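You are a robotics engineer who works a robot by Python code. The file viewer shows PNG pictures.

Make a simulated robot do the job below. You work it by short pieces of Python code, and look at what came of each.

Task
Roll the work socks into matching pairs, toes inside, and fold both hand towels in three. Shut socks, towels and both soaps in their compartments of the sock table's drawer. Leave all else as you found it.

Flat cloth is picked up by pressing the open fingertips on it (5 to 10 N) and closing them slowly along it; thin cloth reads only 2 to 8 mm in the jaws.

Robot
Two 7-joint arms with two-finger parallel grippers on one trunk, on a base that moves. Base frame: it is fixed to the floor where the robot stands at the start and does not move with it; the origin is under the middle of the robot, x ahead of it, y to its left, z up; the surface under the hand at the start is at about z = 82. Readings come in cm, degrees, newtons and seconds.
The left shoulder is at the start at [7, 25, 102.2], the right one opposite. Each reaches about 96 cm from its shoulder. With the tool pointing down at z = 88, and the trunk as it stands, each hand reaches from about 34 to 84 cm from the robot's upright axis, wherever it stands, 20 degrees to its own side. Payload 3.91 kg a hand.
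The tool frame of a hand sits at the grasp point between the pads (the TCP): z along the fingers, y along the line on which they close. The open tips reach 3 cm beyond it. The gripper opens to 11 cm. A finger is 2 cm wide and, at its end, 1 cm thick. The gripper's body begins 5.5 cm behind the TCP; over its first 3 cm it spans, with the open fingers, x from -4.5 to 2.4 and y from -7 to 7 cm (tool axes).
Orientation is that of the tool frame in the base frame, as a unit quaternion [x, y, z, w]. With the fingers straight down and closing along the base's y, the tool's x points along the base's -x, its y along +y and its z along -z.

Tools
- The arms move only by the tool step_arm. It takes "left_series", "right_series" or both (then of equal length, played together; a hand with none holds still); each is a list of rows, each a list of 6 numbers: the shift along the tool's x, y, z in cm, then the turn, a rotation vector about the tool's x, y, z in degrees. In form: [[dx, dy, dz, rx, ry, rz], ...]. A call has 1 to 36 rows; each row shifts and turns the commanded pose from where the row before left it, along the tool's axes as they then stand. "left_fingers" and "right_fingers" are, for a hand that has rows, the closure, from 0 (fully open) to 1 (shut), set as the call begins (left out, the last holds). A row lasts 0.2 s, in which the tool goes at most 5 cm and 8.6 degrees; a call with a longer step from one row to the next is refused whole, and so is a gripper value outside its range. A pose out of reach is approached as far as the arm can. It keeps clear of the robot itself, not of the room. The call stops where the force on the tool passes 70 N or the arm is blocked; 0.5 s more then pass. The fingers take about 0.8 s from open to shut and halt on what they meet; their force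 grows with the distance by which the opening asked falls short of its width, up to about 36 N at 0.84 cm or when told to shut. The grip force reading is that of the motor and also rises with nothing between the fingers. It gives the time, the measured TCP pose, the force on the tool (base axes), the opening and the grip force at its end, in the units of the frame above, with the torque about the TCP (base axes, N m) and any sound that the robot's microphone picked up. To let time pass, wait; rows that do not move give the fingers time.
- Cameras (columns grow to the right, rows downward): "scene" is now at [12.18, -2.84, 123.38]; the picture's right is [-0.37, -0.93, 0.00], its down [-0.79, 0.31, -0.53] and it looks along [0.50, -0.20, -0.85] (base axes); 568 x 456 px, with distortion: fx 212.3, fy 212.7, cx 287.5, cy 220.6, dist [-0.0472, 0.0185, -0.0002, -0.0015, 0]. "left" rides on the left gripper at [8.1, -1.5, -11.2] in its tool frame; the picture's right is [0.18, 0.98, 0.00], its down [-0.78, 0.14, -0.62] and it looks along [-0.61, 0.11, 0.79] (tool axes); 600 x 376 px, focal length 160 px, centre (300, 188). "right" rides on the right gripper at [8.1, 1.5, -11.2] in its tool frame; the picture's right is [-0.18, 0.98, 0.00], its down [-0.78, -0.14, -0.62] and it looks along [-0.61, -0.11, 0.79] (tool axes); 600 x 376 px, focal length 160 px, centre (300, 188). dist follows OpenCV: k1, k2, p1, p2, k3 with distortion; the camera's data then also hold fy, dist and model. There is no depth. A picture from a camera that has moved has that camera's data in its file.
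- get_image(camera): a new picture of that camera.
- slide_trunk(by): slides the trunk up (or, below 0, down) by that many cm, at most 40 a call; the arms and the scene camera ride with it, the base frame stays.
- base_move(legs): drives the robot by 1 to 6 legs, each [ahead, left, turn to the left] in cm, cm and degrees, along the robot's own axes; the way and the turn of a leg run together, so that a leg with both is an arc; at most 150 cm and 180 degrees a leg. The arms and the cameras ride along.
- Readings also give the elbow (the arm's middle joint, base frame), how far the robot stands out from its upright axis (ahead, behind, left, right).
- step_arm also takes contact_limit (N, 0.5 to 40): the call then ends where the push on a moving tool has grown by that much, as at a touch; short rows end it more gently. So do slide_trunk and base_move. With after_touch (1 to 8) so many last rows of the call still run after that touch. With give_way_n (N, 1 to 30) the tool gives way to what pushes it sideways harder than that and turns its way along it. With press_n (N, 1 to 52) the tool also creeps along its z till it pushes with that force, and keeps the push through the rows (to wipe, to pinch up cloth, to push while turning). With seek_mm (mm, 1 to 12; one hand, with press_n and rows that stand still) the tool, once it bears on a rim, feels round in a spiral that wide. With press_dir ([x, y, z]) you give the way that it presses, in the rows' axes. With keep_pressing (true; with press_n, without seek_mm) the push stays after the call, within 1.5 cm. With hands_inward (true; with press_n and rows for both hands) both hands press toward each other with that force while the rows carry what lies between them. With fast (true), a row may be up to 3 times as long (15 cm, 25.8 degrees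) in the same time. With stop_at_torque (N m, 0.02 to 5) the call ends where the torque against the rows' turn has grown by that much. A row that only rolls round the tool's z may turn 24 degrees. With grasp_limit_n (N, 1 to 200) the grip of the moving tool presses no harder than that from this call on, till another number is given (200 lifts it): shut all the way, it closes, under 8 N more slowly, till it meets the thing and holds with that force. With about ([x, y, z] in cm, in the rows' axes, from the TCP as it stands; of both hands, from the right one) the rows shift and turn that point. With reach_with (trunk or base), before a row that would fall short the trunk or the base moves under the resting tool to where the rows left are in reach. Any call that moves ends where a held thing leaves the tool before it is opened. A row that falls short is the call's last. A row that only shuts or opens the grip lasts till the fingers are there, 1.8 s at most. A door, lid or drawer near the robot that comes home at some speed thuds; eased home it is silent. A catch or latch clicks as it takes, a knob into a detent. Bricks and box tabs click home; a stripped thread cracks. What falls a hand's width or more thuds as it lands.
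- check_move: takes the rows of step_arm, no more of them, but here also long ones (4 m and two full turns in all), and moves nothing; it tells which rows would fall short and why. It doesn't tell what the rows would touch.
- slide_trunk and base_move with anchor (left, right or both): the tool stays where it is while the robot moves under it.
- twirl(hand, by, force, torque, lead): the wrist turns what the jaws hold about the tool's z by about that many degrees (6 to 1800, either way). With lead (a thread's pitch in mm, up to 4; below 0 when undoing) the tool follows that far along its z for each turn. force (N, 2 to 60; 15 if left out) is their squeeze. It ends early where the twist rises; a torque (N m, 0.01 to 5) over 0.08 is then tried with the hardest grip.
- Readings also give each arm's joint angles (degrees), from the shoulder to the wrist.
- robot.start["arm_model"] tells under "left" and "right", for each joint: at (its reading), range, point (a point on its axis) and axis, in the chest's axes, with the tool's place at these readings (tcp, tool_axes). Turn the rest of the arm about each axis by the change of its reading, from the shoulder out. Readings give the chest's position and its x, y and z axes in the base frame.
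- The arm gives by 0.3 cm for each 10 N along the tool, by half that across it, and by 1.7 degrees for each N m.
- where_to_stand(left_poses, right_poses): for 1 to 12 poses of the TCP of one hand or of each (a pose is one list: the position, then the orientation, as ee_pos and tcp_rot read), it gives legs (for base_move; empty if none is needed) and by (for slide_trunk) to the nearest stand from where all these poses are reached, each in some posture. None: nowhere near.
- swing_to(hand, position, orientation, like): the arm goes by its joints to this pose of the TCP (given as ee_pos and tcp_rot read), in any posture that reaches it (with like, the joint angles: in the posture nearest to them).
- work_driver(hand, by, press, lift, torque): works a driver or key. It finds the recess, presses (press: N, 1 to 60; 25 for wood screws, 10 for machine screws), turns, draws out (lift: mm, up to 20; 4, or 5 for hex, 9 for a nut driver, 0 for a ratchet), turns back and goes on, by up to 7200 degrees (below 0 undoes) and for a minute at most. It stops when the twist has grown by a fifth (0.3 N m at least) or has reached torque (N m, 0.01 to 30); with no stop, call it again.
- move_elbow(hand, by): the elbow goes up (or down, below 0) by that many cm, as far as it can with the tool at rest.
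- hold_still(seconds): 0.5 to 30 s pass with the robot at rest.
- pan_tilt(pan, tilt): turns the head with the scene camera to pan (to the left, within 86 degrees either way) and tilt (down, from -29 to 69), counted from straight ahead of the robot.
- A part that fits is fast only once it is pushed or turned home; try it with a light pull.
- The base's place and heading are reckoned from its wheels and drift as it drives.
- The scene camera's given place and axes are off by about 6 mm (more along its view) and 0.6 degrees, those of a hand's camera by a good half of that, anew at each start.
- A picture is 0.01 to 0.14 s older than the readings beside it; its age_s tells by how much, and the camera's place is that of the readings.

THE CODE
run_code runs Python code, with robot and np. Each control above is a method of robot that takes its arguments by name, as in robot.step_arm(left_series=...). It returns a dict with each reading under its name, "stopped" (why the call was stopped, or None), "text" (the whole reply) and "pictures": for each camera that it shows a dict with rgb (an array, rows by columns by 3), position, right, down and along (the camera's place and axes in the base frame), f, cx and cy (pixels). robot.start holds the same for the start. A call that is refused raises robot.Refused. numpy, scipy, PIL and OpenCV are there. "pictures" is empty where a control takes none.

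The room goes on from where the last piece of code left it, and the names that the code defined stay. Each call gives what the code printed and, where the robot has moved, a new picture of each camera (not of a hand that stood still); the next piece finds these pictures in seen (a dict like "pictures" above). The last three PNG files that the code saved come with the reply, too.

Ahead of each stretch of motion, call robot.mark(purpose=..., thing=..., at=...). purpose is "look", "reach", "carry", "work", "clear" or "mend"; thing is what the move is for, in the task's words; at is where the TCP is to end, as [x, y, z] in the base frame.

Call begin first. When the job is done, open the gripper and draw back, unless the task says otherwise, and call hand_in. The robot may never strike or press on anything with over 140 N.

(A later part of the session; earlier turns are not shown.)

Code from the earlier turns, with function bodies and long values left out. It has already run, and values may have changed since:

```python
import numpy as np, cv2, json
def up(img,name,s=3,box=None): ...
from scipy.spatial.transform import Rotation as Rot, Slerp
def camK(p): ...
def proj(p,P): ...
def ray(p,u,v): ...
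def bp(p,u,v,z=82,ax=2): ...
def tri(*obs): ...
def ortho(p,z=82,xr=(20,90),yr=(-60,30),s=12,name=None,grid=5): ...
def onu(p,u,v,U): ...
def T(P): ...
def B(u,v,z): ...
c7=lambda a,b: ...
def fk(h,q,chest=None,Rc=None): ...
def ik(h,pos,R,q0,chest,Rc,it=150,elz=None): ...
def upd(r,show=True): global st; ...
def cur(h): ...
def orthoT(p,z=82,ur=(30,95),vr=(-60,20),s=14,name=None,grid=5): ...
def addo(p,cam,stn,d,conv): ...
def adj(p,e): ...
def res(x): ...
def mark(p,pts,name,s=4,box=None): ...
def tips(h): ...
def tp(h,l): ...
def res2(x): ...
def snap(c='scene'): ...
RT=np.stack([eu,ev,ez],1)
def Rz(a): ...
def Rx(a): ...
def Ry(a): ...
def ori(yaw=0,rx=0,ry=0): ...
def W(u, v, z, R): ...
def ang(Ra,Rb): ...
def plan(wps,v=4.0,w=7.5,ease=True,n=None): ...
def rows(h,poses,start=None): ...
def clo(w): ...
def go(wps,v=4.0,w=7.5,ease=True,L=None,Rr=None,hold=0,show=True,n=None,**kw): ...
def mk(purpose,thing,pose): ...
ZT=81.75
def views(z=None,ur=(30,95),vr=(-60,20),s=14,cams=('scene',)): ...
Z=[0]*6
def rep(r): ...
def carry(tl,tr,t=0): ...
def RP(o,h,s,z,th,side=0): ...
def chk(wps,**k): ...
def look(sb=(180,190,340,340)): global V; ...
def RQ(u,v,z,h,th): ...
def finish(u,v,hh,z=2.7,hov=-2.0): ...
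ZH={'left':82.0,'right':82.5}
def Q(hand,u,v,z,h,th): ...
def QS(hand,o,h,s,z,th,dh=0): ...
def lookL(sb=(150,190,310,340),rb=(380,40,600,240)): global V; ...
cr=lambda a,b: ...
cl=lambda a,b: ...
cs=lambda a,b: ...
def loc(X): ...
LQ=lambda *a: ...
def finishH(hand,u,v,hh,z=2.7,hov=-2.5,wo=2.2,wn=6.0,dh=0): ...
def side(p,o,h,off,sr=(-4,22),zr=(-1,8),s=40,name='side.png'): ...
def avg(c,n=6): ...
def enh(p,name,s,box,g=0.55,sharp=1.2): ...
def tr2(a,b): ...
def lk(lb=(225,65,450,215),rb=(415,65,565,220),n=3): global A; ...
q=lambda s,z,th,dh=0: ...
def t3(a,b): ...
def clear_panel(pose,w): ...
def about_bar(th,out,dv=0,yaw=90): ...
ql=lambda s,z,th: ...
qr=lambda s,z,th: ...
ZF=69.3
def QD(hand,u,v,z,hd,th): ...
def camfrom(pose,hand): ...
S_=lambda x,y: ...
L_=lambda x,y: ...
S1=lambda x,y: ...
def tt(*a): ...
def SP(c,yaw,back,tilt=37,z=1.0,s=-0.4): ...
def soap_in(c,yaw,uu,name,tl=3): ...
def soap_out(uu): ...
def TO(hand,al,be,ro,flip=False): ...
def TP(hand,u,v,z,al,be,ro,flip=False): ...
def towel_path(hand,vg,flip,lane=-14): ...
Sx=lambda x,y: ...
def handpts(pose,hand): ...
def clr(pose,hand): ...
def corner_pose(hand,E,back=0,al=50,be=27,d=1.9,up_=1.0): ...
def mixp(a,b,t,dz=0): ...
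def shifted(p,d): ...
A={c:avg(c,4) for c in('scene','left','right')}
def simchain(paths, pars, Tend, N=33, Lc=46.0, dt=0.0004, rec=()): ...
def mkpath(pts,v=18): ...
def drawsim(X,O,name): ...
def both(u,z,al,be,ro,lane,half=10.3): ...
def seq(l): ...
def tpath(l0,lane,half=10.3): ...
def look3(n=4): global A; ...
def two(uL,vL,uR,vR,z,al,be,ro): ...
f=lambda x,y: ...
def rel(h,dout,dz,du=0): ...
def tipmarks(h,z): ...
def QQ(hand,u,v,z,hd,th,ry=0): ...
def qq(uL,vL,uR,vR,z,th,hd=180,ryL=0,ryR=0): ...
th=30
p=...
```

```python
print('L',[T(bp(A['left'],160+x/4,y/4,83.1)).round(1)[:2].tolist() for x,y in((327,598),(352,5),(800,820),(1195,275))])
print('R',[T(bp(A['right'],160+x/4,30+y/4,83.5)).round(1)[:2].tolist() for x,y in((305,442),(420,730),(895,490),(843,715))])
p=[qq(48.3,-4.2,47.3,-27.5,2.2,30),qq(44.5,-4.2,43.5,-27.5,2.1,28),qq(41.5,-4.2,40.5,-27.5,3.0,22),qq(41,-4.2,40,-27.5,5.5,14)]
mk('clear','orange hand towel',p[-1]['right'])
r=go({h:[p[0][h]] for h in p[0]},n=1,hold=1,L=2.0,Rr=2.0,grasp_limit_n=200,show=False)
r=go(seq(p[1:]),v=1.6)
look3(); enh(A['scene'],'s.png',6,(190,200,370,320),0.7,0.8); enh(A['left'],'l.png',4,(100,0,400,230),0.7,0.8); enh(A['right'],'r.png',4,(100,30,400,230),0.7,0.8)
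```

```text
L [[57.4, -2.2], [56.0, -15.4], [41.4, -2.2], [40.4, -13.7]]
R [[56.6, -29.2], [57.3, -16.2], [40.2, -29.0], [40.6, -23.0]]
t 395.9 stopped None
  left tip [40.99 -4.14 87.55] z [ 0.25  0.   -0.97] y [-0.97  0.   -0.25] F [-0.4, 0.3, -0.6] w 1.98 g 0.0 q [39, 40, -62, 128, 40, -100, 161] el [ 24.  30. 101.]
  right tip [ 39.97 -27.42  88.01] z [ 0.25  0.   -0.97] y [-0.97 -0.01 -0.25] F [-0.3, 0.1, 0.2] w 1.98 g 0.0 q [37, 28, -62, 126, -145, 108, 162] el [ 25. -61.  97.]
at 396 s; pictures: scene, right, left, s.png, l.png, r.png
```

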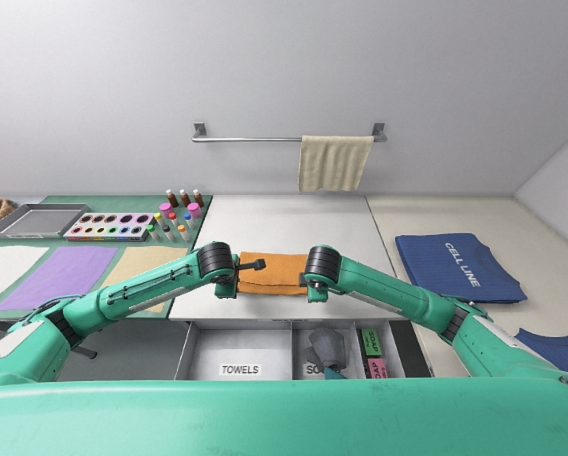

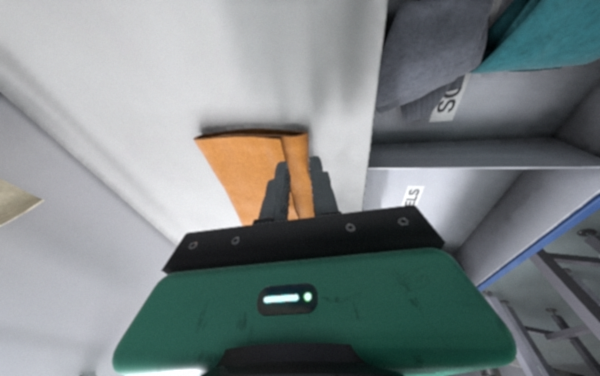

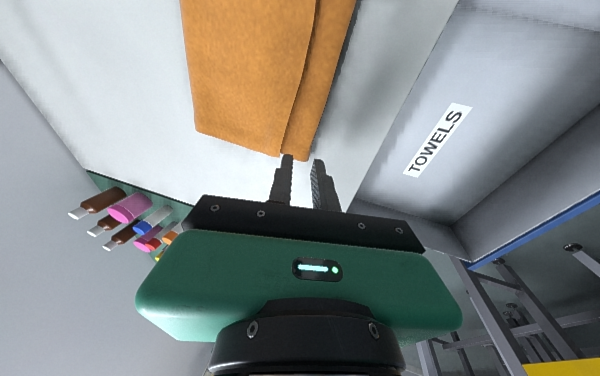

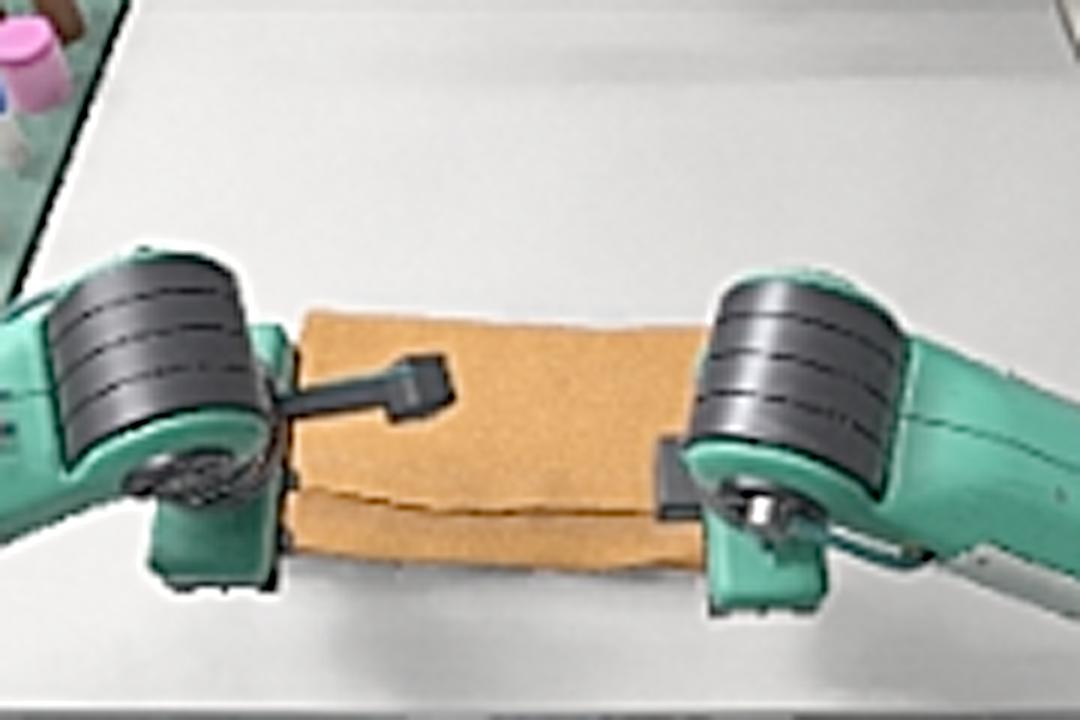

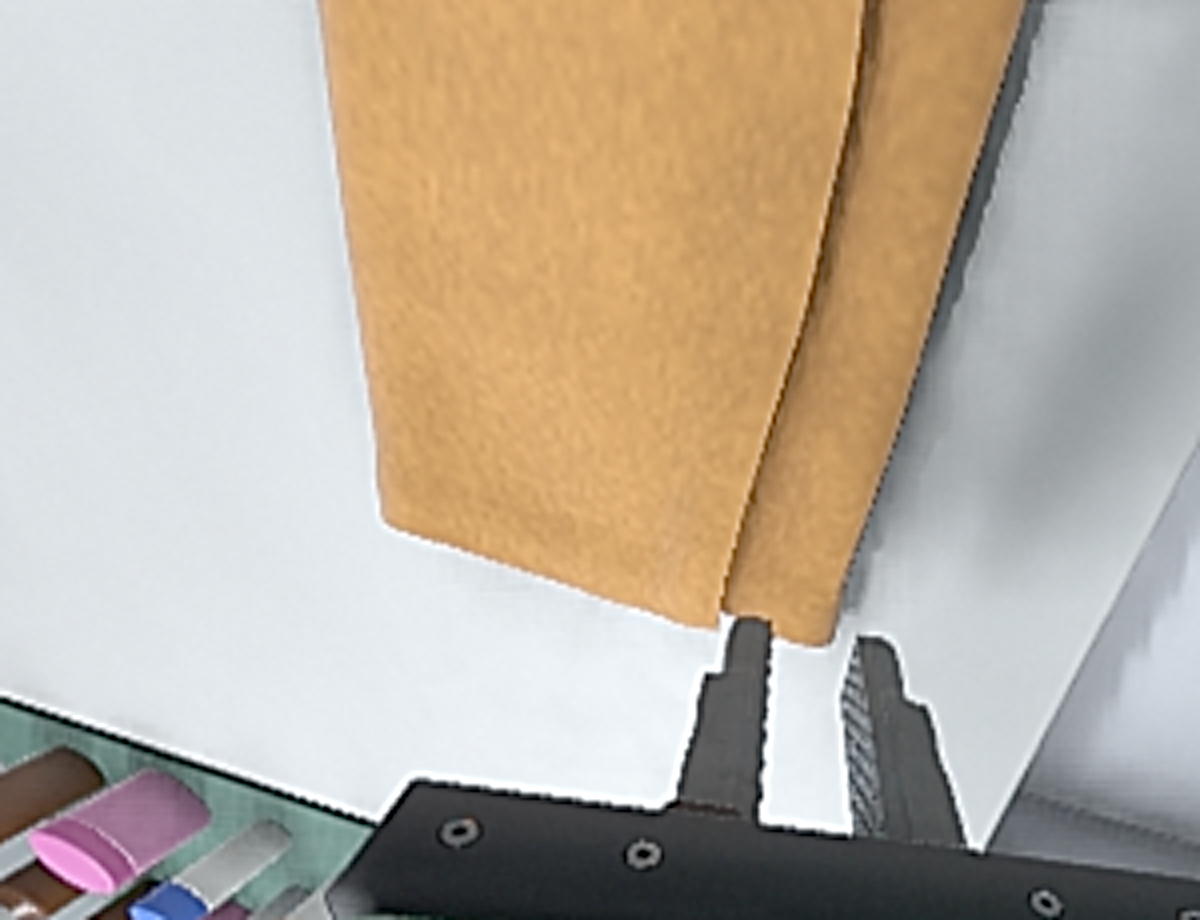

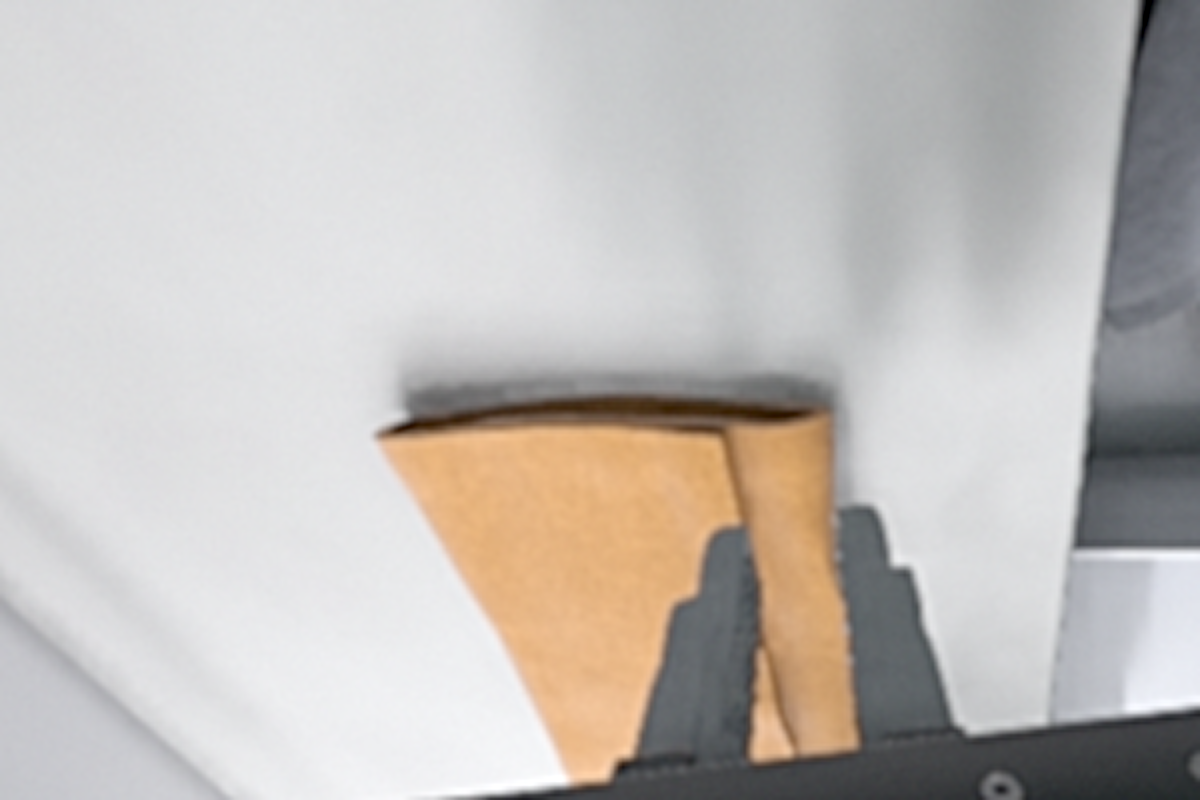

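```python
print('L',[T(bp(A['left'],100+x/4,y/4,z)).round(1)[:2].tolist() for x,y,z in((383,520,82.9),(322,3,82.9),(718,628,83.4),(812,300,83.4),(864,3,83.4),(833,640,82.8),(940,300,82.8),(1025,3,82.8))])
print('R',[T(bp(A['right'],100+x/4,30+y/4,z)).round(1)[:2].tolist() for x,y,z in((378,435,83.4),(570,780,83.4),(723,432,83.9),(797,750,83.9),(832,412,83.3),(857,745,83.3))])
print('S',[T(bp(A['scene'],190+x/6-.5,200+y/6-.5,z)).round(1)[:2].tolist() for x,y,z in((306,311,82.7),(500,323,82.7),(700,328,82.7),(300,486,83.1),(480,513,83.1),(650,512,83.1),(295,548,82.5),(480,565,82.5),(680,566,82.5))])
enh(A['right'],'r.png',9,(185,115,320,165),0.6,0.8)
```

```text
L [[57.4, -2.3], [55.9, -14.8], [44.7, -2.1], [43.2, -11.4], [43.1, -16.2], [40.9, -2.5], [40.3, -12.0], [40.1, -16.8]]
R [[56.5, -29.5], [57.3, -10.2], [43.2, -28.8], [43.4, -14.8], [40.0, -28.9], [41.0, -14.7]]
S [[57.7, -2.4], [56.7, -14.8], [56.2, -27.4], [45.2, -3.9], [43.5, -14.1], [43.5, -23.6], [41.8, -4.0], [40.7, -14.2], [40.5, -25.2]]
at 396 s; pictures: r.png
```

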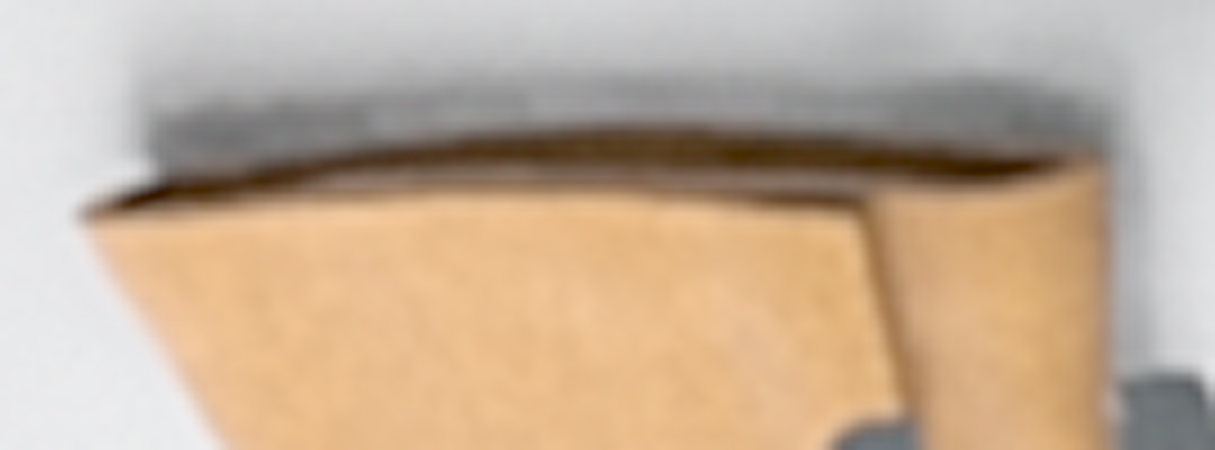

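```python
DZ=ZF-ZT
def carry_path(uL,vL,uR,vR,cv=-5.0,ue=17.8,base=0,hd=180,ryL=0,ryR=0,th=0):
    hs=(vL-vR)/2; cm=(vL+vR)/2; k=dict(hd=hd)
    return [qq(uL,vL,uR,vR,0.9,3,**k),qq(uL-0.5,vL,uR-0.5,vR,6,0,**k),qq(40,(cm*2+cv)/3+hs,40,(cm*2+cv)/3-hs,11,0,ryL=ryL*.5,ryR=ryR*.5,**k),qq(29,cv+hs,29,cv-hs,11.5,th,ryL=ryL,ryR=ryR,**k),
            qq(24,cv+hs,24,cv-hs,5,th,ryL=ryL,ryR=ryR,**k),qq(23.3,cv+hs,23.3,cv-hs,DZ+9.5+base,th,ryL=ryL,ryR=ryR,**k),qq(20,cv+hs,20,cv-hs,DZ+4.5+base,th,ryL=ryL*.7,ryR=ryR*.7,**k),qq(ue,cv+hs,ue,cv-hs,DZ+1.2+base,3,ryL=ryL*.5,ryR=ryR*.5,**k)]
p=carry_path(45.7,-6.8,45.0,-24.8); c=chk(seq(p),v=4.5)
```

```text
17 rows: left hand would fall short: row 10, 11 (row 10: joint 4 at its end (1 is at the shoulder); short by 1.1 cm and 0.0 degrees; another posture of the arm reaches the last pose; with reach_with the robot looks for a place from which the rows are in reach)
right hand would fall short: row 7, 8, 9, 10 (row 7: joint 6, 7 at its end (1 is at the shoulder); short by 2.7 cm and 0.0 degrees; another posture of the arm reaches the last pose; with reach_with the robot looks for a place from which the rows are in reach)
at 396 s; pictures: scene
```

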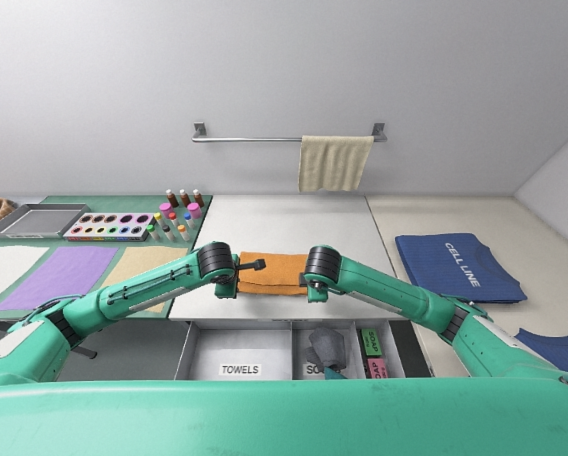

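```python
def carry_path(uL,vL,uR,vR,cv=-5.0,ue=17.8,base=0,hd=180,ryL=0,ryR=0,th=0,top=6):
    hs=(vL-vR)/2; cm=(vL+vR)/2; k=dict(hd=hd); m=(cm+2*cv)/3
    return [qq(uL,vL,uR,vR,0.9,3,**k),qq(uL-0.7,vL+.5,uR-0.7,vR+.5,4.5,3,ryL=ryL*.3,ryR=ryR*.3,**k),qq(39,m+hs,39,m-hs,top,th,ryL=ryL*.7,ryR=ryR*.7,**k),qq(31,cv+hs,31,cv-hs,top-1.5,th,ryL=ryL,ryR=ryR,**k),
            qq(24.5,cv+hs,24.5,cv-hs,1.5,th,ryL=ryL,ryR=ryR,**k),qq(22.5,cv+hs,22.5,cv-hs,DZ+9+base,th,ryL=ryL,ryR=ryR,**k),qq(19.8,cv+hs,19.8,cv-hs,DZ+4.5+base,th,ryL=ryL*.7,ryR=ryR*.7,**k),qq(ue,cv+hs,ue,cv-hs,DZ+1.2+base,3,ryL=ryL*.3,ryR=ryR*.3,**k)]
for kw in(dict(),dict(ryR=-12),dict(ryR=-12,ryL=8)):
    print(kw); p=carry_path(45.7,-6.8,45.0,-24.8,**kw); c=chk(seq(p),v=3)
```

```text
{}
20 rows: right hand would fall short: row 10, 11, 12, 13 (row 10: joint 6, 7 at its end (1 is at the shoulder); short by 0.6 cm and 0.0 degrees; another posture of the arm reaches the last pose; with reach_with the robot looks for a place from which the rows are in reach)
{'ryR': -12}
20 rows: right hand would fall short: row 20 (row 20: joint 5, 7 at its end (1 is at the shoulder); short by 1.4 cm and 2.0 degrees; another posture of the arm reaches the last pose; with reach_with the robot looks for a place from which the rows are in reach)
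{'ryR': -12, 'ryL': 8}
20 rows: right hand would fall short: row 20 (row 20: joint 5, 7 at its end (1 is at the shoulder); short by 1.4 cm and 2.0 degrees; another posture of the arm reaches the last pose; with reach_with the robot looks for a place from which the rows are in reach)
at 396 s; pictures: scene
```

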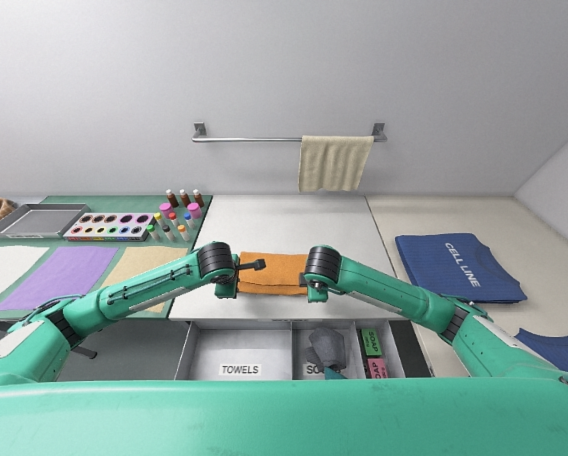

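```python
def OW(hd,fw=0,lf=0):
    # fingers down, heading hd; tips lean forward by fw and to the left by lf (deg)
    return RT@Rot.from_rotvec([0,-np.radians(fw),0]).as_matrix()@Rot.from_rotvec([np.radians(lf),0,0]).as_matrix()@RT.T@ori(hd-90)
print((OW(0,10,20)[:,2]@RT).round(2))
def qw(uL,vL,uR,vR,z,fw=0,hd=0,lfL=0,lfR=0): return {'left':W(uL,vL,ZH['left']+z,OW(hd,fw,lfL)),'right':W(uR,vR,ZH['right']+z,OW(hd,fw,lfR))}
def carry_path(uL,vL,uR,vR,cv=-5.0,ue=17.8,base=0,hd=0,lfL=0,lfR=0,fw=0,top=6):
    hs=(vL-vR)/2; cm=(vL+vR)/2; m=(cm+2*cv)/3; k=lambda s:dict(hd=hd,lfL=lfL*s,lfR=lfR*s)
    return [qw(uL-0.7,vL+.5,uR-0.7,vR+.5,4.5,3,**k(.3)),qw(39,m+hs,39,m-hs,top,fw,**k(.7)),qw(31,cv+hs,31,cv-hs,top-1.5,fw,**k(1)),
            qw(24.5,cv+hs,24.5,cv-hs,1.5,fw,**k(1)),qw(22.5,cv+hs,22.5,cv-hs,DZ+9+base,fw,**k(1)),qw(19.8,cv+hs,19.8,cv-hs,DZ+4.5+base,fw,**k(.7)),qw(ue,cv+hs,ue,cv-hs,DZ+1.2+base,3,**k(.3))]
g=(45.7,-6.8,45.0,-24.8)
pre=[qw(43,-5,42.5,-26.5,5.5,8,hd=120),qw(44.5,-6,44,-25.6,4.5,5,hd=60),qw(*g,2.5,3),qw(*g,0.9,3)]
for kw in(dict(),dict(lfR=10)):
    print(kw); p=pre+carry_path(*g,**kw); c=chk(seq(p),v=3,w=8.4)
```

```text
[ 0.16  0.34 -0.93]
{}
46 rows: right hand would fall short: row 5, 6, 7, 8, 9, 10, 11, 12, 13, 14, 15, 16, 17, 18, 19, 20, 21, 22, 23, 24, 25, 26, 27, 28, 29, 30, 31, 32, 33, 34, 35, 36 (row 5: joint 6, 7 at its end (1 is at the shoulder); short by 0.2 cm and 4.0 degrees; another posture of the arm reaches the last pose; with reach_with the robot looks for a place from which the rows are in reach)
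{'lfR': 10}
46 rows: right hand would fall short: row 5, 6, 7, 8, 9, 10, 11, 12, 13, 14, 15, 16, 17, 18, 19, 20, 21, 22, 23, 24, 25, 26, 27, 28, 29, 30, 31, 32, 33, 34, 35, 36 (row 5: joint 6, 7 at its end (1 is at the shoulder); short by 0.2 cm and 4.0 degrees; another posture of the arm reaches the last pose; with reach_with the robot looks for a place from which the rows are in reach)
at 396 s; pictures: scene
```

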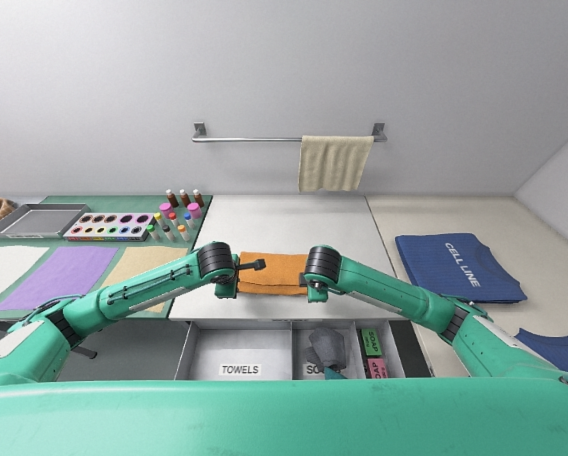

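```python
def qw(uL,vL,uR,vR,z,fw=0,hd=0,lfL=0,lfR=0):
    hL,hR=hd if isinstance(hd,tuple) else (hd,hd)
    return {'left':W(uL,vL,ZH['left']+z,OW(hL,fw,lfL)),'right':W(uR,vR,ZH['right']+z,OW(hR,fw,lfR))}
pre=[qw(43,-5,42.5,-26.8,5.5,8,hd=(120,240)),qw(44.5,-5.8,44,-26,4.5,5,hd=(60,300)),qw(*g,2.5,3),qw(*g,0.9,3)]
for kw in(dict(),dict(lfR=10)):
    print(kw); p=pre+carry_path(*g,**kw); c=chk(seq(p),v=3,w=8.4)
print(min(np.min(np.linalg.norm(handpts(a,'left')[:,None]-handpts(b,'right')[None],axis=2)) for a,b in zip(*plan(seq(pre)).values())))
```

```text
{}
46 rows: every row is in reach
{'lfR': 10}
46 rows: every row is in reach
2.6935811499623683
at 396 s; pictures: scene
```

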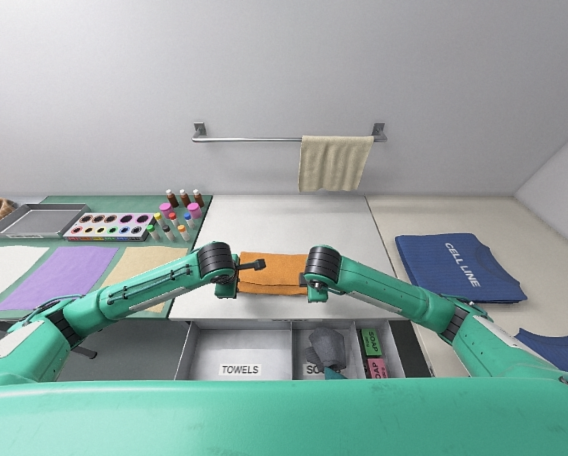

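```python
g=(45.5,-6.3,45.0,-25.3)
pre=[qw(42.7,-4.7,42,-27,5.3,9,hd=(120,240)),qw(44.3,-5.4,43.7,-26.3,4.3,5,hd=(60,300)),qw(*g,2.8,3)]
mk('reach','orange hand towel',pre[-1]['right'])
r=go(seq(pre),v=3,w=8.4,L=5.0,Rr=5.0)
look3()
def tipmarks(h,z,w):
    p,R=cur(h); t=p+3*R[:,2]
    return [np.r_[(t+R@np.array([x,y,0]))[:2],z] for x in(-1,1) for y in(-w/2-1,-w/2,w/2,w/2+1)]
mark(A['left'],tipmarks('left',83.1,5),'l.png',4,(160,40,460,230)); mark(A['right'],tipmarks('right',83.6,5),'r.png',4,(160,40,460,230))
```

```text
t 401.8 stopped None
  left tip [45.58 -6.38 84.82] z [ 0.05  0.   -1.  ] y [1.   0.   0.05] F [-0.2, 0.2, -0.3] w 4.98 g 0.0 q [67, 37, -91, 112, 64, -83, -14] el [ 33.  29. 112.]
  right tip [ 44.98 -25.38  85.24] z [ 0.05 -0.01 -1.  ] y [ 1.   -0.01  0.05] F [-0.3, 0.1, 0.2] w 4.98 g 0.0 q [69, 28, -94, 109, -115, 83, -7] el [ 37. -61. 112.]
at 402 s; pictures: scene, right, left, l.png, r.png
```

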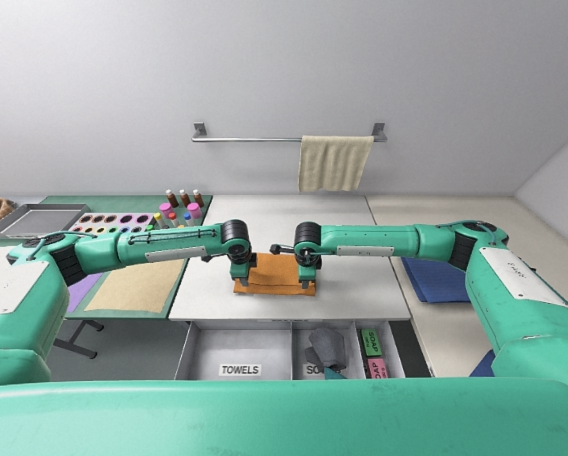

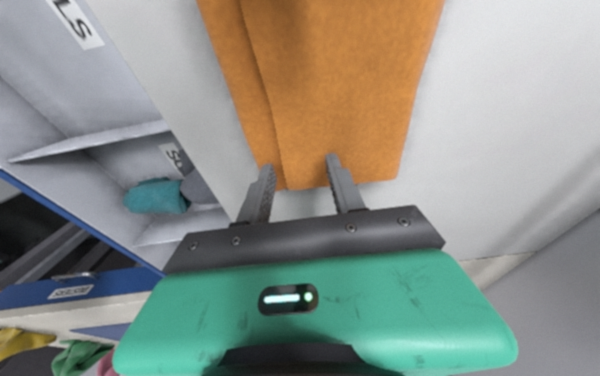

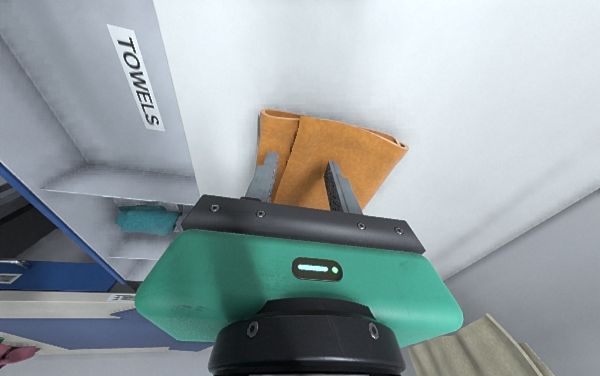

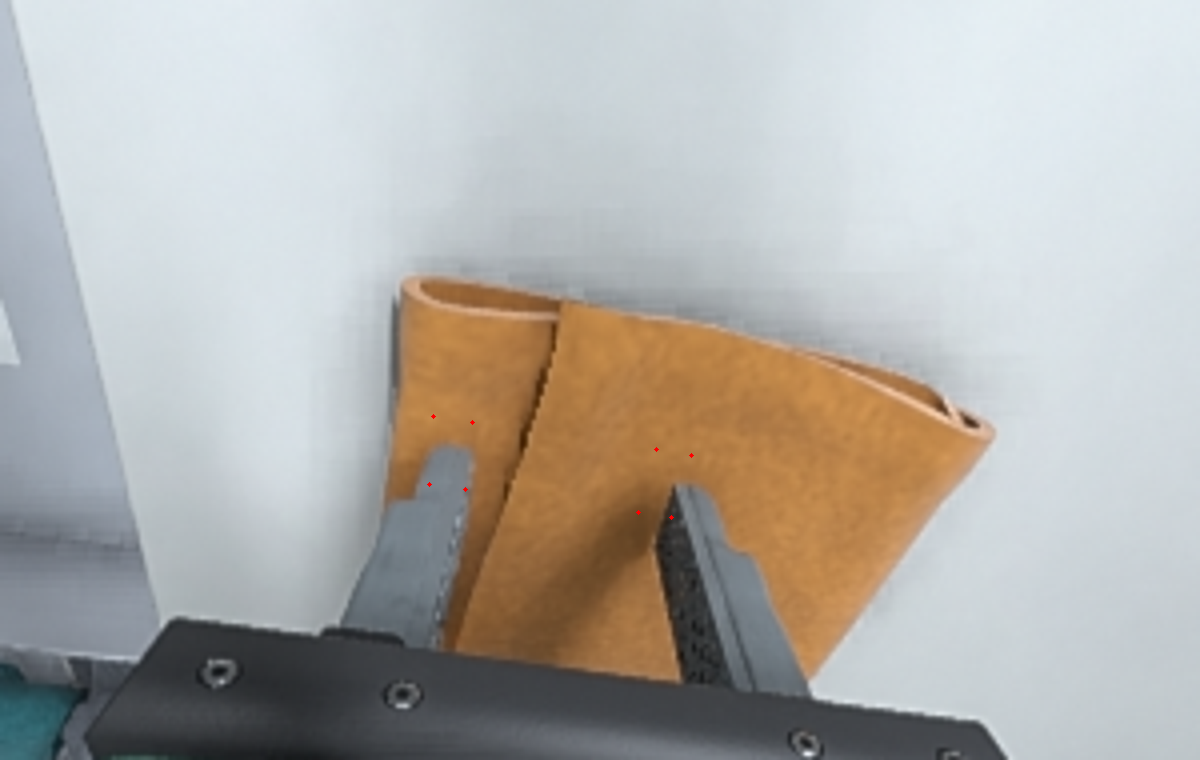

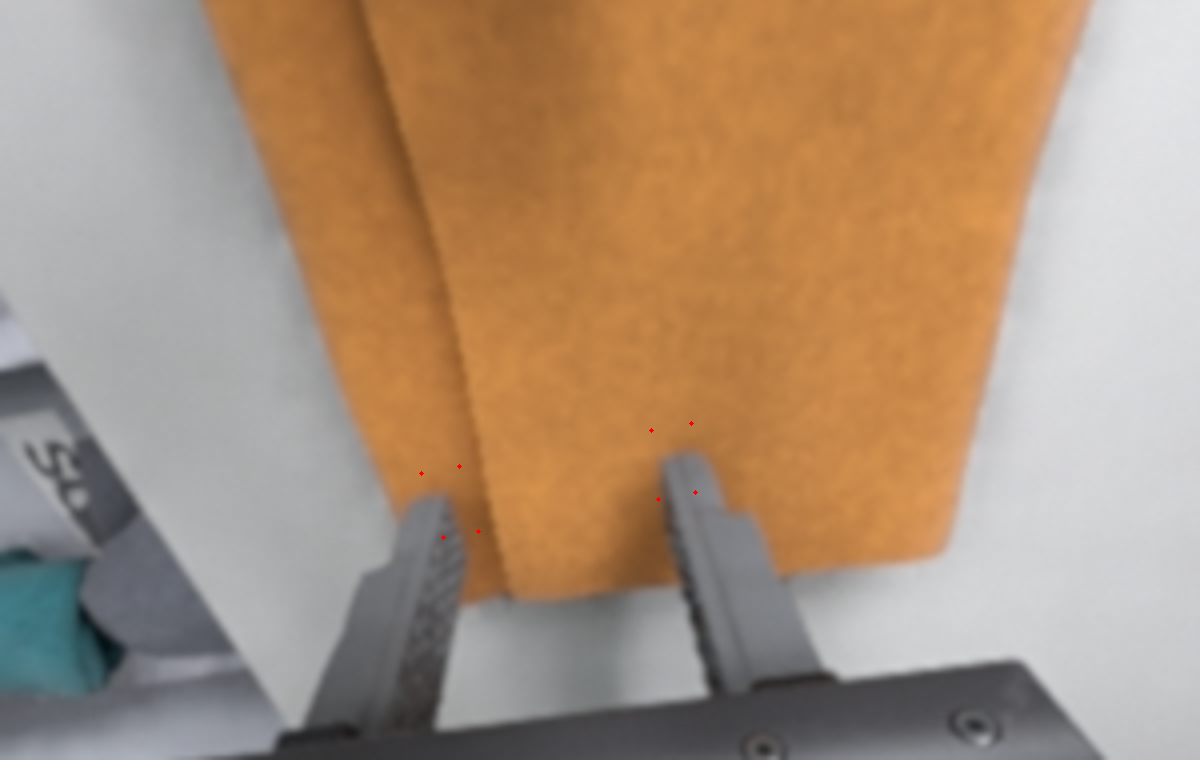

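```python
p=[qw(45.65,-6.3,45.15,-25.3,1.2,3)]
mk('reach','orange hand towel',p[-1]['right'])
r=go(seq(p),n=2,show=False)
r=upd(robot.step_arm(left_series=[Z]*4,right_series=[Z]*4,press_n=8))
r=upd(robot.step_arm(left_series=[Z]*8,right_series=[Z]*8,left_fingers=1,right_fingers=1,grasp_limit_n=15,press_n=8))
look3(); enh(A['left'],'l.png',5,(200,80,420,230),0.7,0.8); enh(A['right'],'r.png',5,(200,60,420,230),0.7,0.8)
```

```text
t 403.6 stopped None
  left tip [45.64 -6.28 82.76] z [ 0.06  0.   -1.  ] y [1.   0.   0.06] F [-0.1, 0.1, 6.3] w 4.98 g 0.1 q [65, 37, -92, 110, 62, -81, -14] el [ 33.  28. 111.]
  right tip [ 45.15 -25.3   83.29] z [ 0.05  0.   -1.  ] y [1.   0.   0.05] F [0.0, 0.6, 5.4] w 4.96 g 0.0 q [68, 28, -94, 107, -116, 81, -8] el [ 36. -61. 111.]
t 407.7 stopped None
  left tip [45.74 -6.32 82.77] z [ 0.06 -0.01 -1.  ] y [ 1.   -0.01  0.06] F [-0.9, -1.6, 7.3] w 1.37 g 13.2 q [65, 37, -92, 110, 62, -80, -15] el [ 33.  29. 111.]
  right tip [ 45.19 -25.21  83.2 ] z [ 0.06  0.01 -1.  ] y [1.   0.   0.06] F [0.0, 1.1, 7.4] w 1.22 g 12.8 q [68, 28, -94, 107, -117, 81, -8] el [ 36. -61. 111.]
at 408 s; pictures: scene, right, left, l.png, r.png
```

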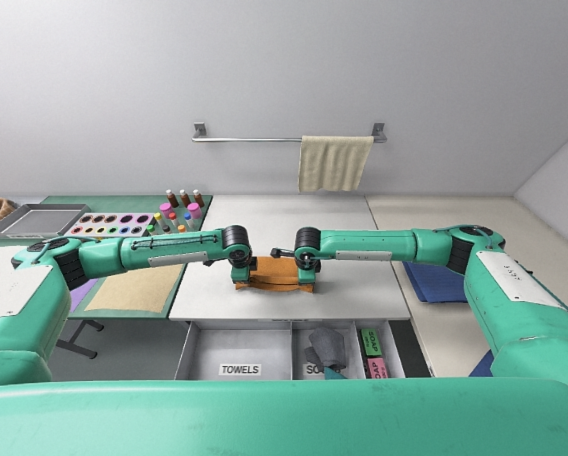

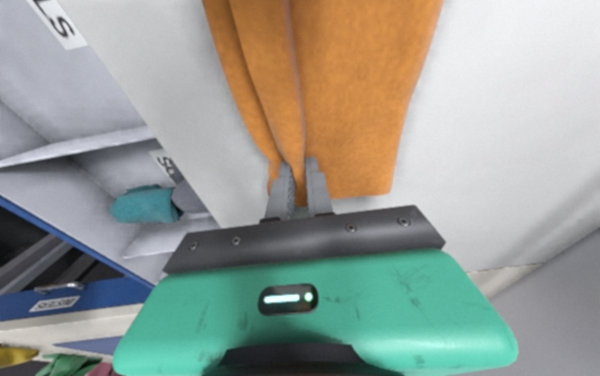

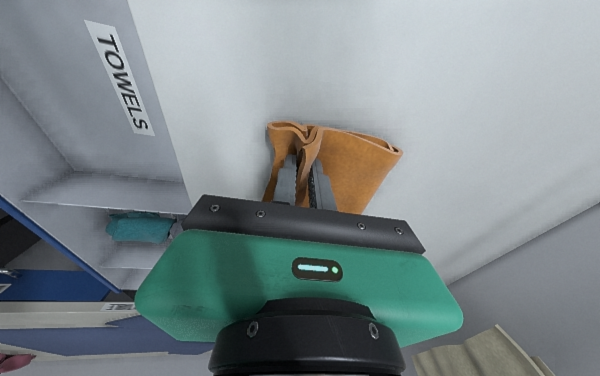

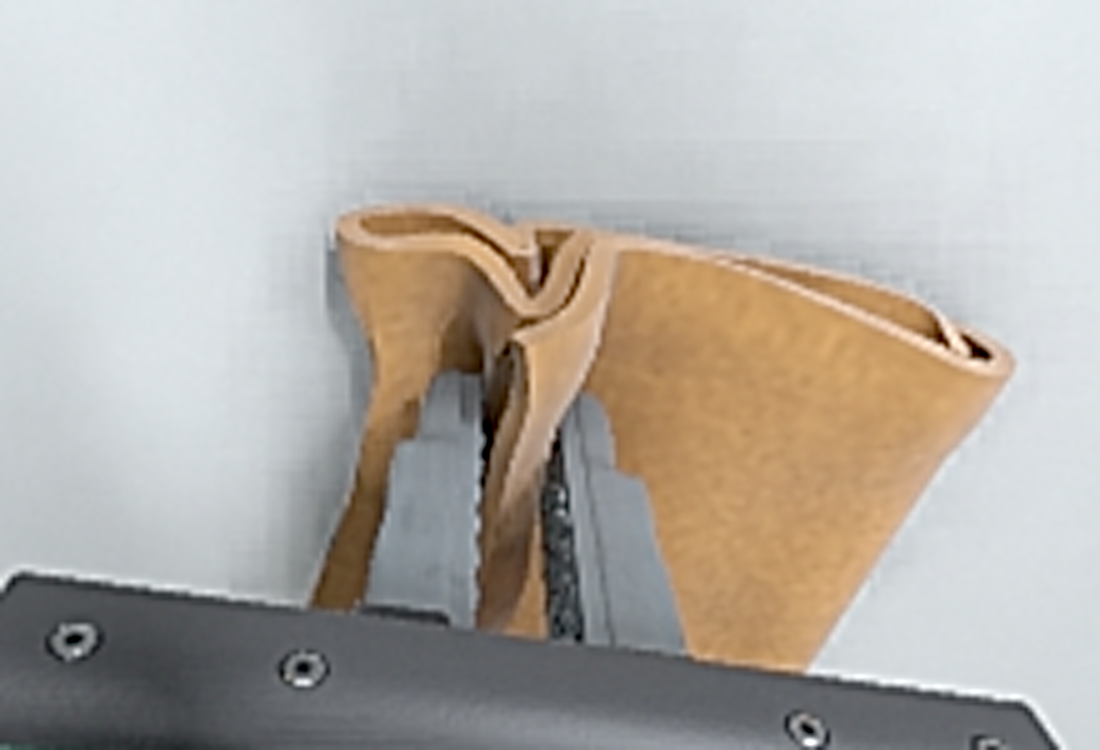

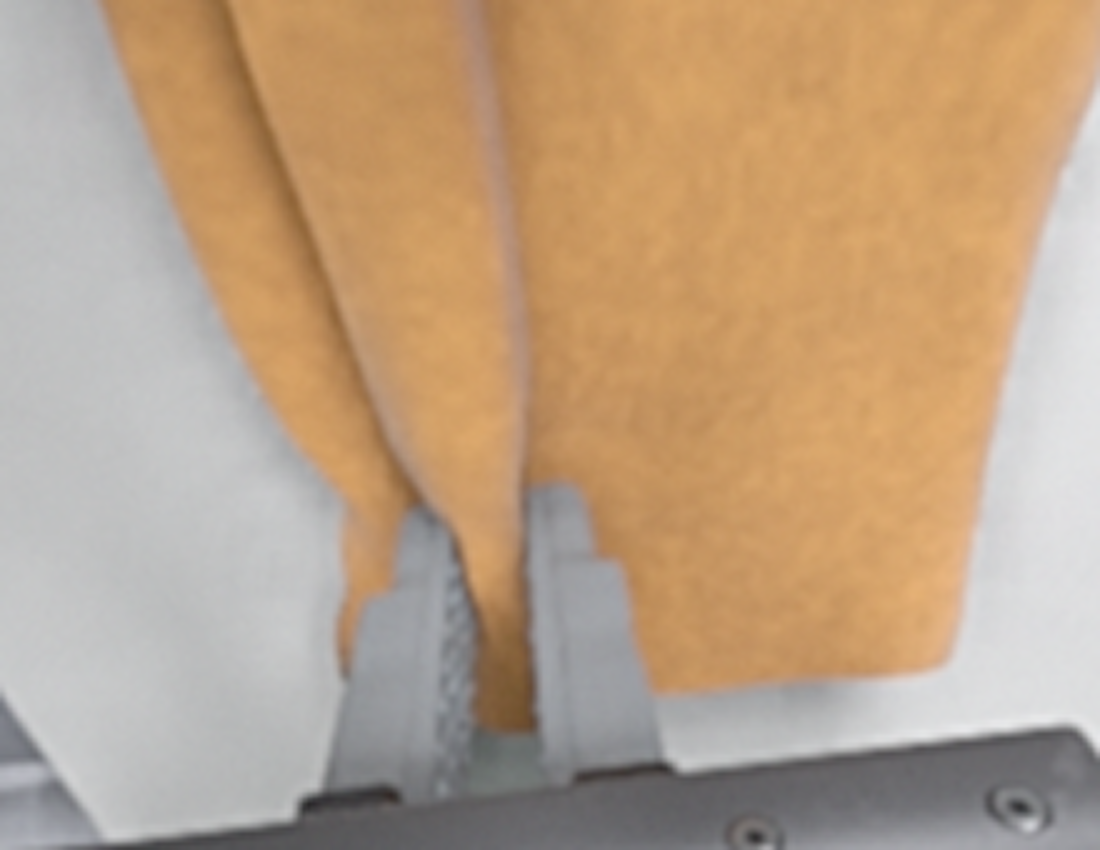

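```python
cp=carry_path(45.7,-6.3,45.2,-25.25,cv=-5.0)
c=chk(seq(cp),v=3)
mk('carry','orange hand towel',cp[3]['right'])
r=go(seq(cp[:4]),v=2.4)
look3(); enh(A['scene'],'s.png',5,(150,240,390,390),0.7,0.8)
```

```text
17 rows: every row is in reach
t 411.4 stopped None
  left tip [24.37  4.44 83.39] z [-0.  0. -1.] y [ 1.    0.01 -0.  ] F [-0.1, -0.9, -0.2] w 1.1 g 13.3 q [54, 62, -98, 142, 48, -81, -4] el [ 20.  40. 113.]
  right tip [ 24.48 -14.49  83.8 ] z [-0.   -0.01 -1.  ] y [ 1.   -0.01 -0.  ] F [-0.1, 1.2, 0.1] w 1.14 g 12.2 q [61, 10, -101, 122, -123, 92, 24] el [ 37. -49. 105.]
at 412 s; pictures: scene, right, left, s.png
```

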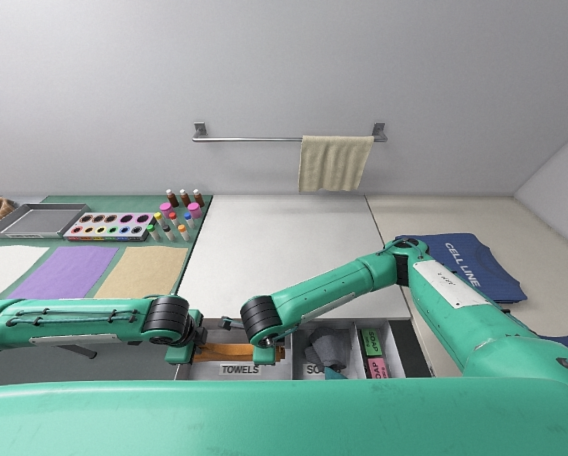

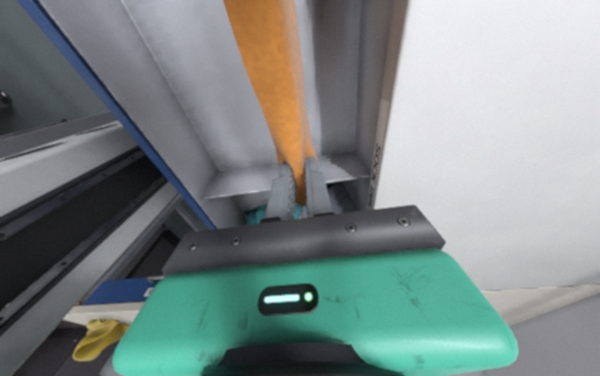

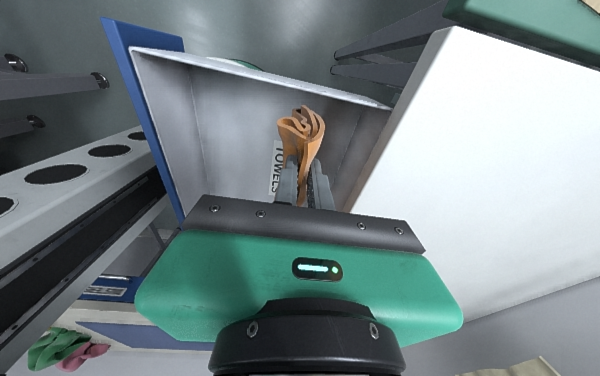

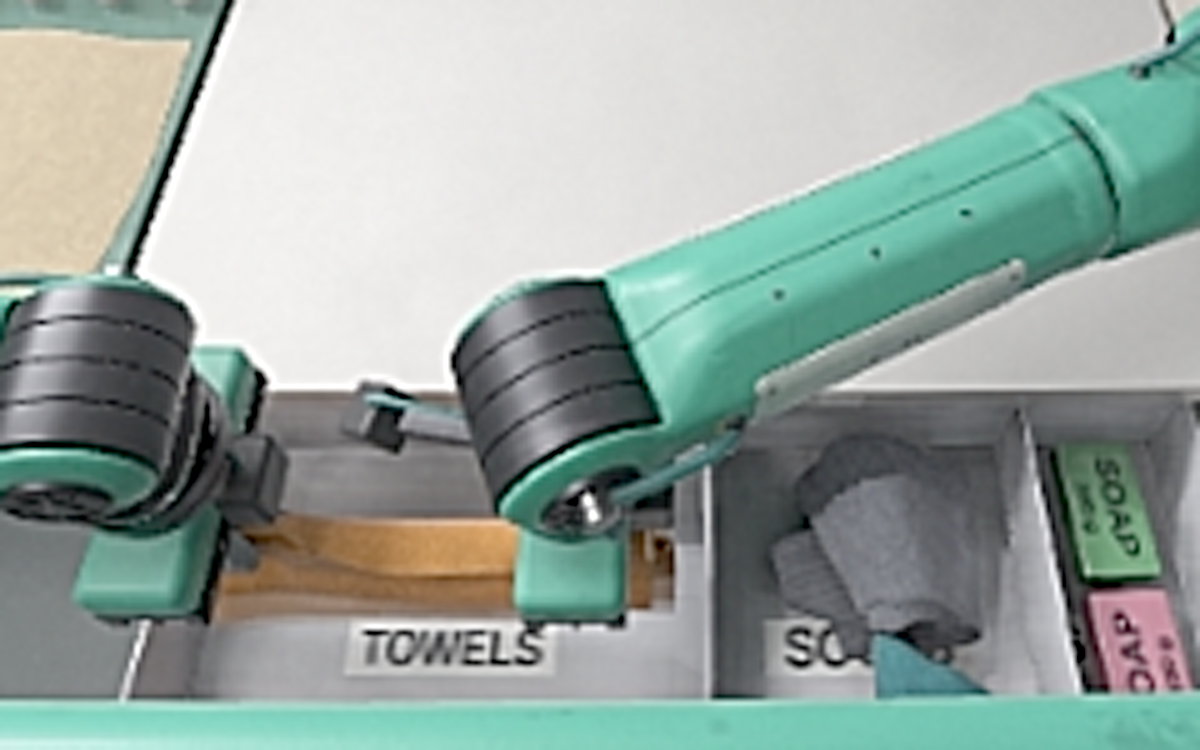

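```python
enh(A['left'],'l.png',8,(240,60,400,200),0.7,0.8)
print('left wall top',[T(bp(A['left'],*q,77.9)).round(1).tolist() for q in((135,52),(250,76),(385,108))])
print('left wall foot',[T(bp(A['left'],*q,69.6)).round(1).tolist() for q in((198,105),(260,107),(350,125))])
print('divider top',[T(bp(A['right'],*q,78.3)).round(1).tolist() for q in((208,197),(260,190),(365,176))],'foot',[T(bp(A['right'],*q,70.05)).round(1).tolist() for q in((218,172),(260,167),(355,152))])
for z in(73,75,77,79,81): print(z,T(bp(A['left'],303,106,z)).round(1), T(bp(A['scene'],150+670/5,240+560/5,z)).round(1),T(bp(A['scene'],150+400/5,240+612/5,z)).round(1))
```

```text
left wall top [[7.3, 10.4, 77.9], [18.0, 10.5, 77.9], [32.9, 10.3, 77.9]]
left wall foot [[7.8, 4.4, 69.6], [17.5, 5.9, 69.6], [32.7, 6.0, 69.6]]
divider top [[8.5, -20.3, 78.3], [17.1, -20.4, 78.3], [32.6, -20.6, 78.3]] foot [[6.4, -20.5, 70.0], [15.2, -20.9, 70.0], [33.4, -21.0, 70.0]]
73 [24.1  7.9 73. ] [ 25.7 -18.9  73. ] [23.  -2.4 73. ]
75 [24.   8.3 75. ] [ 25.3 -18.9  75. ] [22.7 -2.8 75. ]
77 [23.9  8.7 77. ] [ 24.9 -18.9  77. ] [22.3 -3.3 77. ]
79 [23.8  9.  79. ] [ 24.4 -18.9  79. ] [22.  -3.7 79. ]
81 [23.7  9.4 81. ] [ 24.  -18.9  81. ] [21.6 -4.2 81. ]
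at 412 s; pictures: l.png
```

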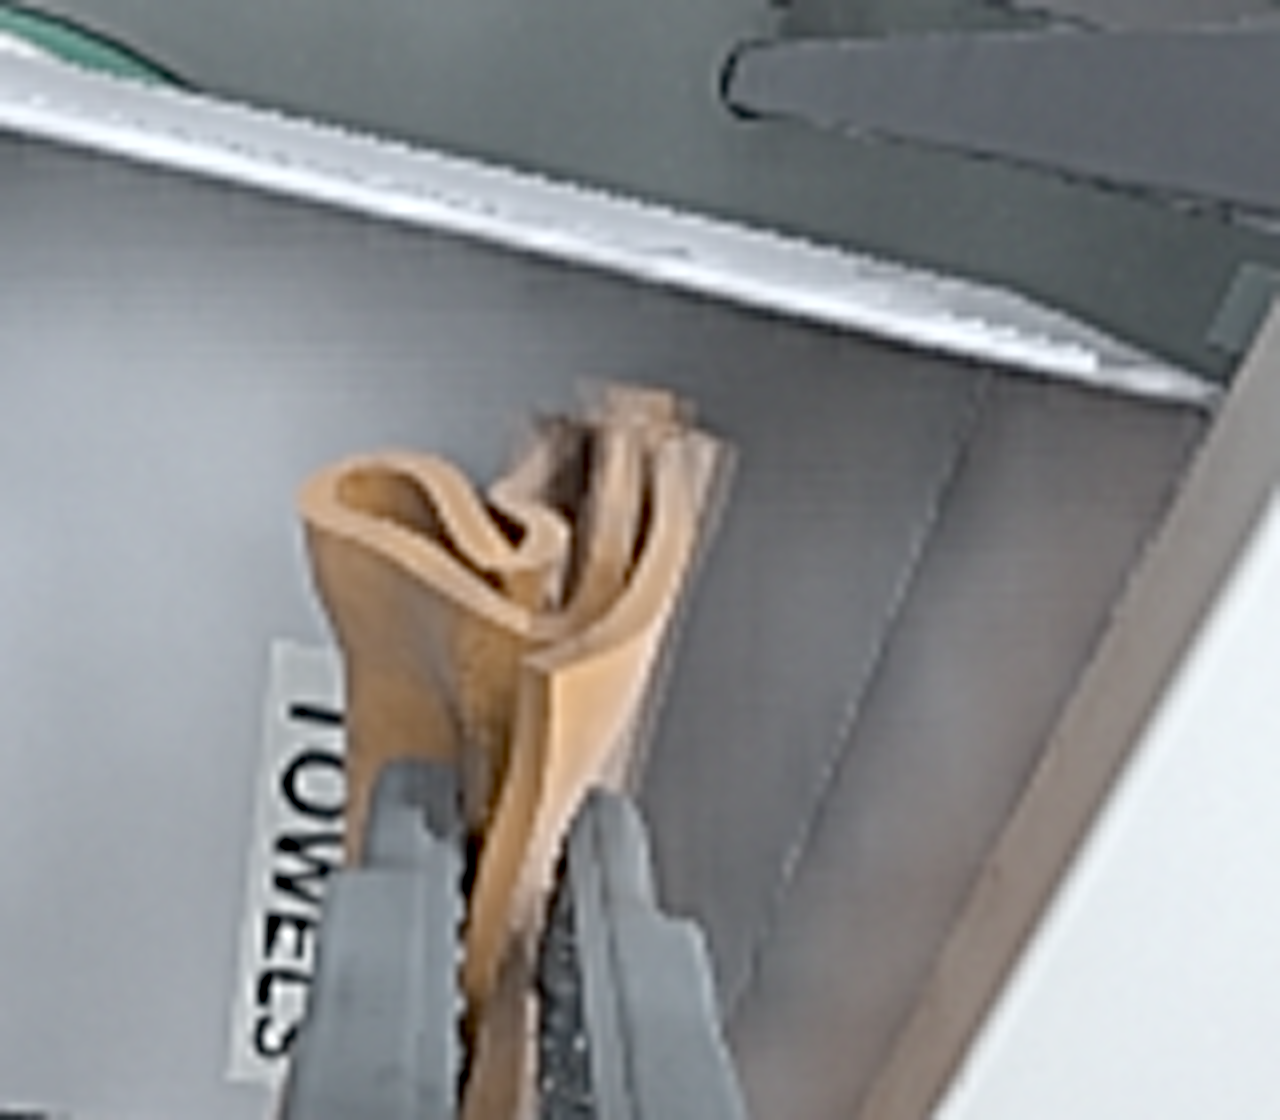

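```python
def lay_path(vL,vR,base=0,ue=17.4): return [qw(ue+7.3,vL,ue+7.3,vR,DZ+9.9+base),qw(ue+5.2,vL,ue+5.2,vR,DZ+7.6+base),qw(ue+2.1,vL,ue+2.1,vR,DZ+4.2+base,1.5),qw(ue,vL,ue,vR,DZ+1.3+base,3)]
p=lay_path(4.4,-14.45); c=chk(seq(p),v=1.6)
mk('carry','orange hand towel',p[-1]['right'])
r=go(seq(p),v=1.6)
look3(); enh(A['left'],'l.png',5,(220,60,440,220),0.7,0.8); enh(A['right'],'r.png',3,(160,0,480,230),0.7,0.8)
```

```text
11 rows: every row is in reach
t 417.1 stopped None
  left tip [17.5   4.29 71.38] z [ 0.06 -0.   -1.  ] y [ 1.   -0.    0.06] F [2.5, 0.3, 17.6] w 1.16 g 14.1 q [37, 58, -107, 133, 20, -72, 3] el [ 17.  39. 107.]
  right tip [ 17.41 -14.48  71.48] z [ 0.05  0.   -1.  ] y [1.   0.01 0.05] F [0.0, 0.6, 7.6] w 1.14 g 13.1 q [49, 8, -115, 114, -142, 86, 28] el [ 32. -47.  98.]
at 417 s; pictures: scene, right, left, l.png, r.png
```

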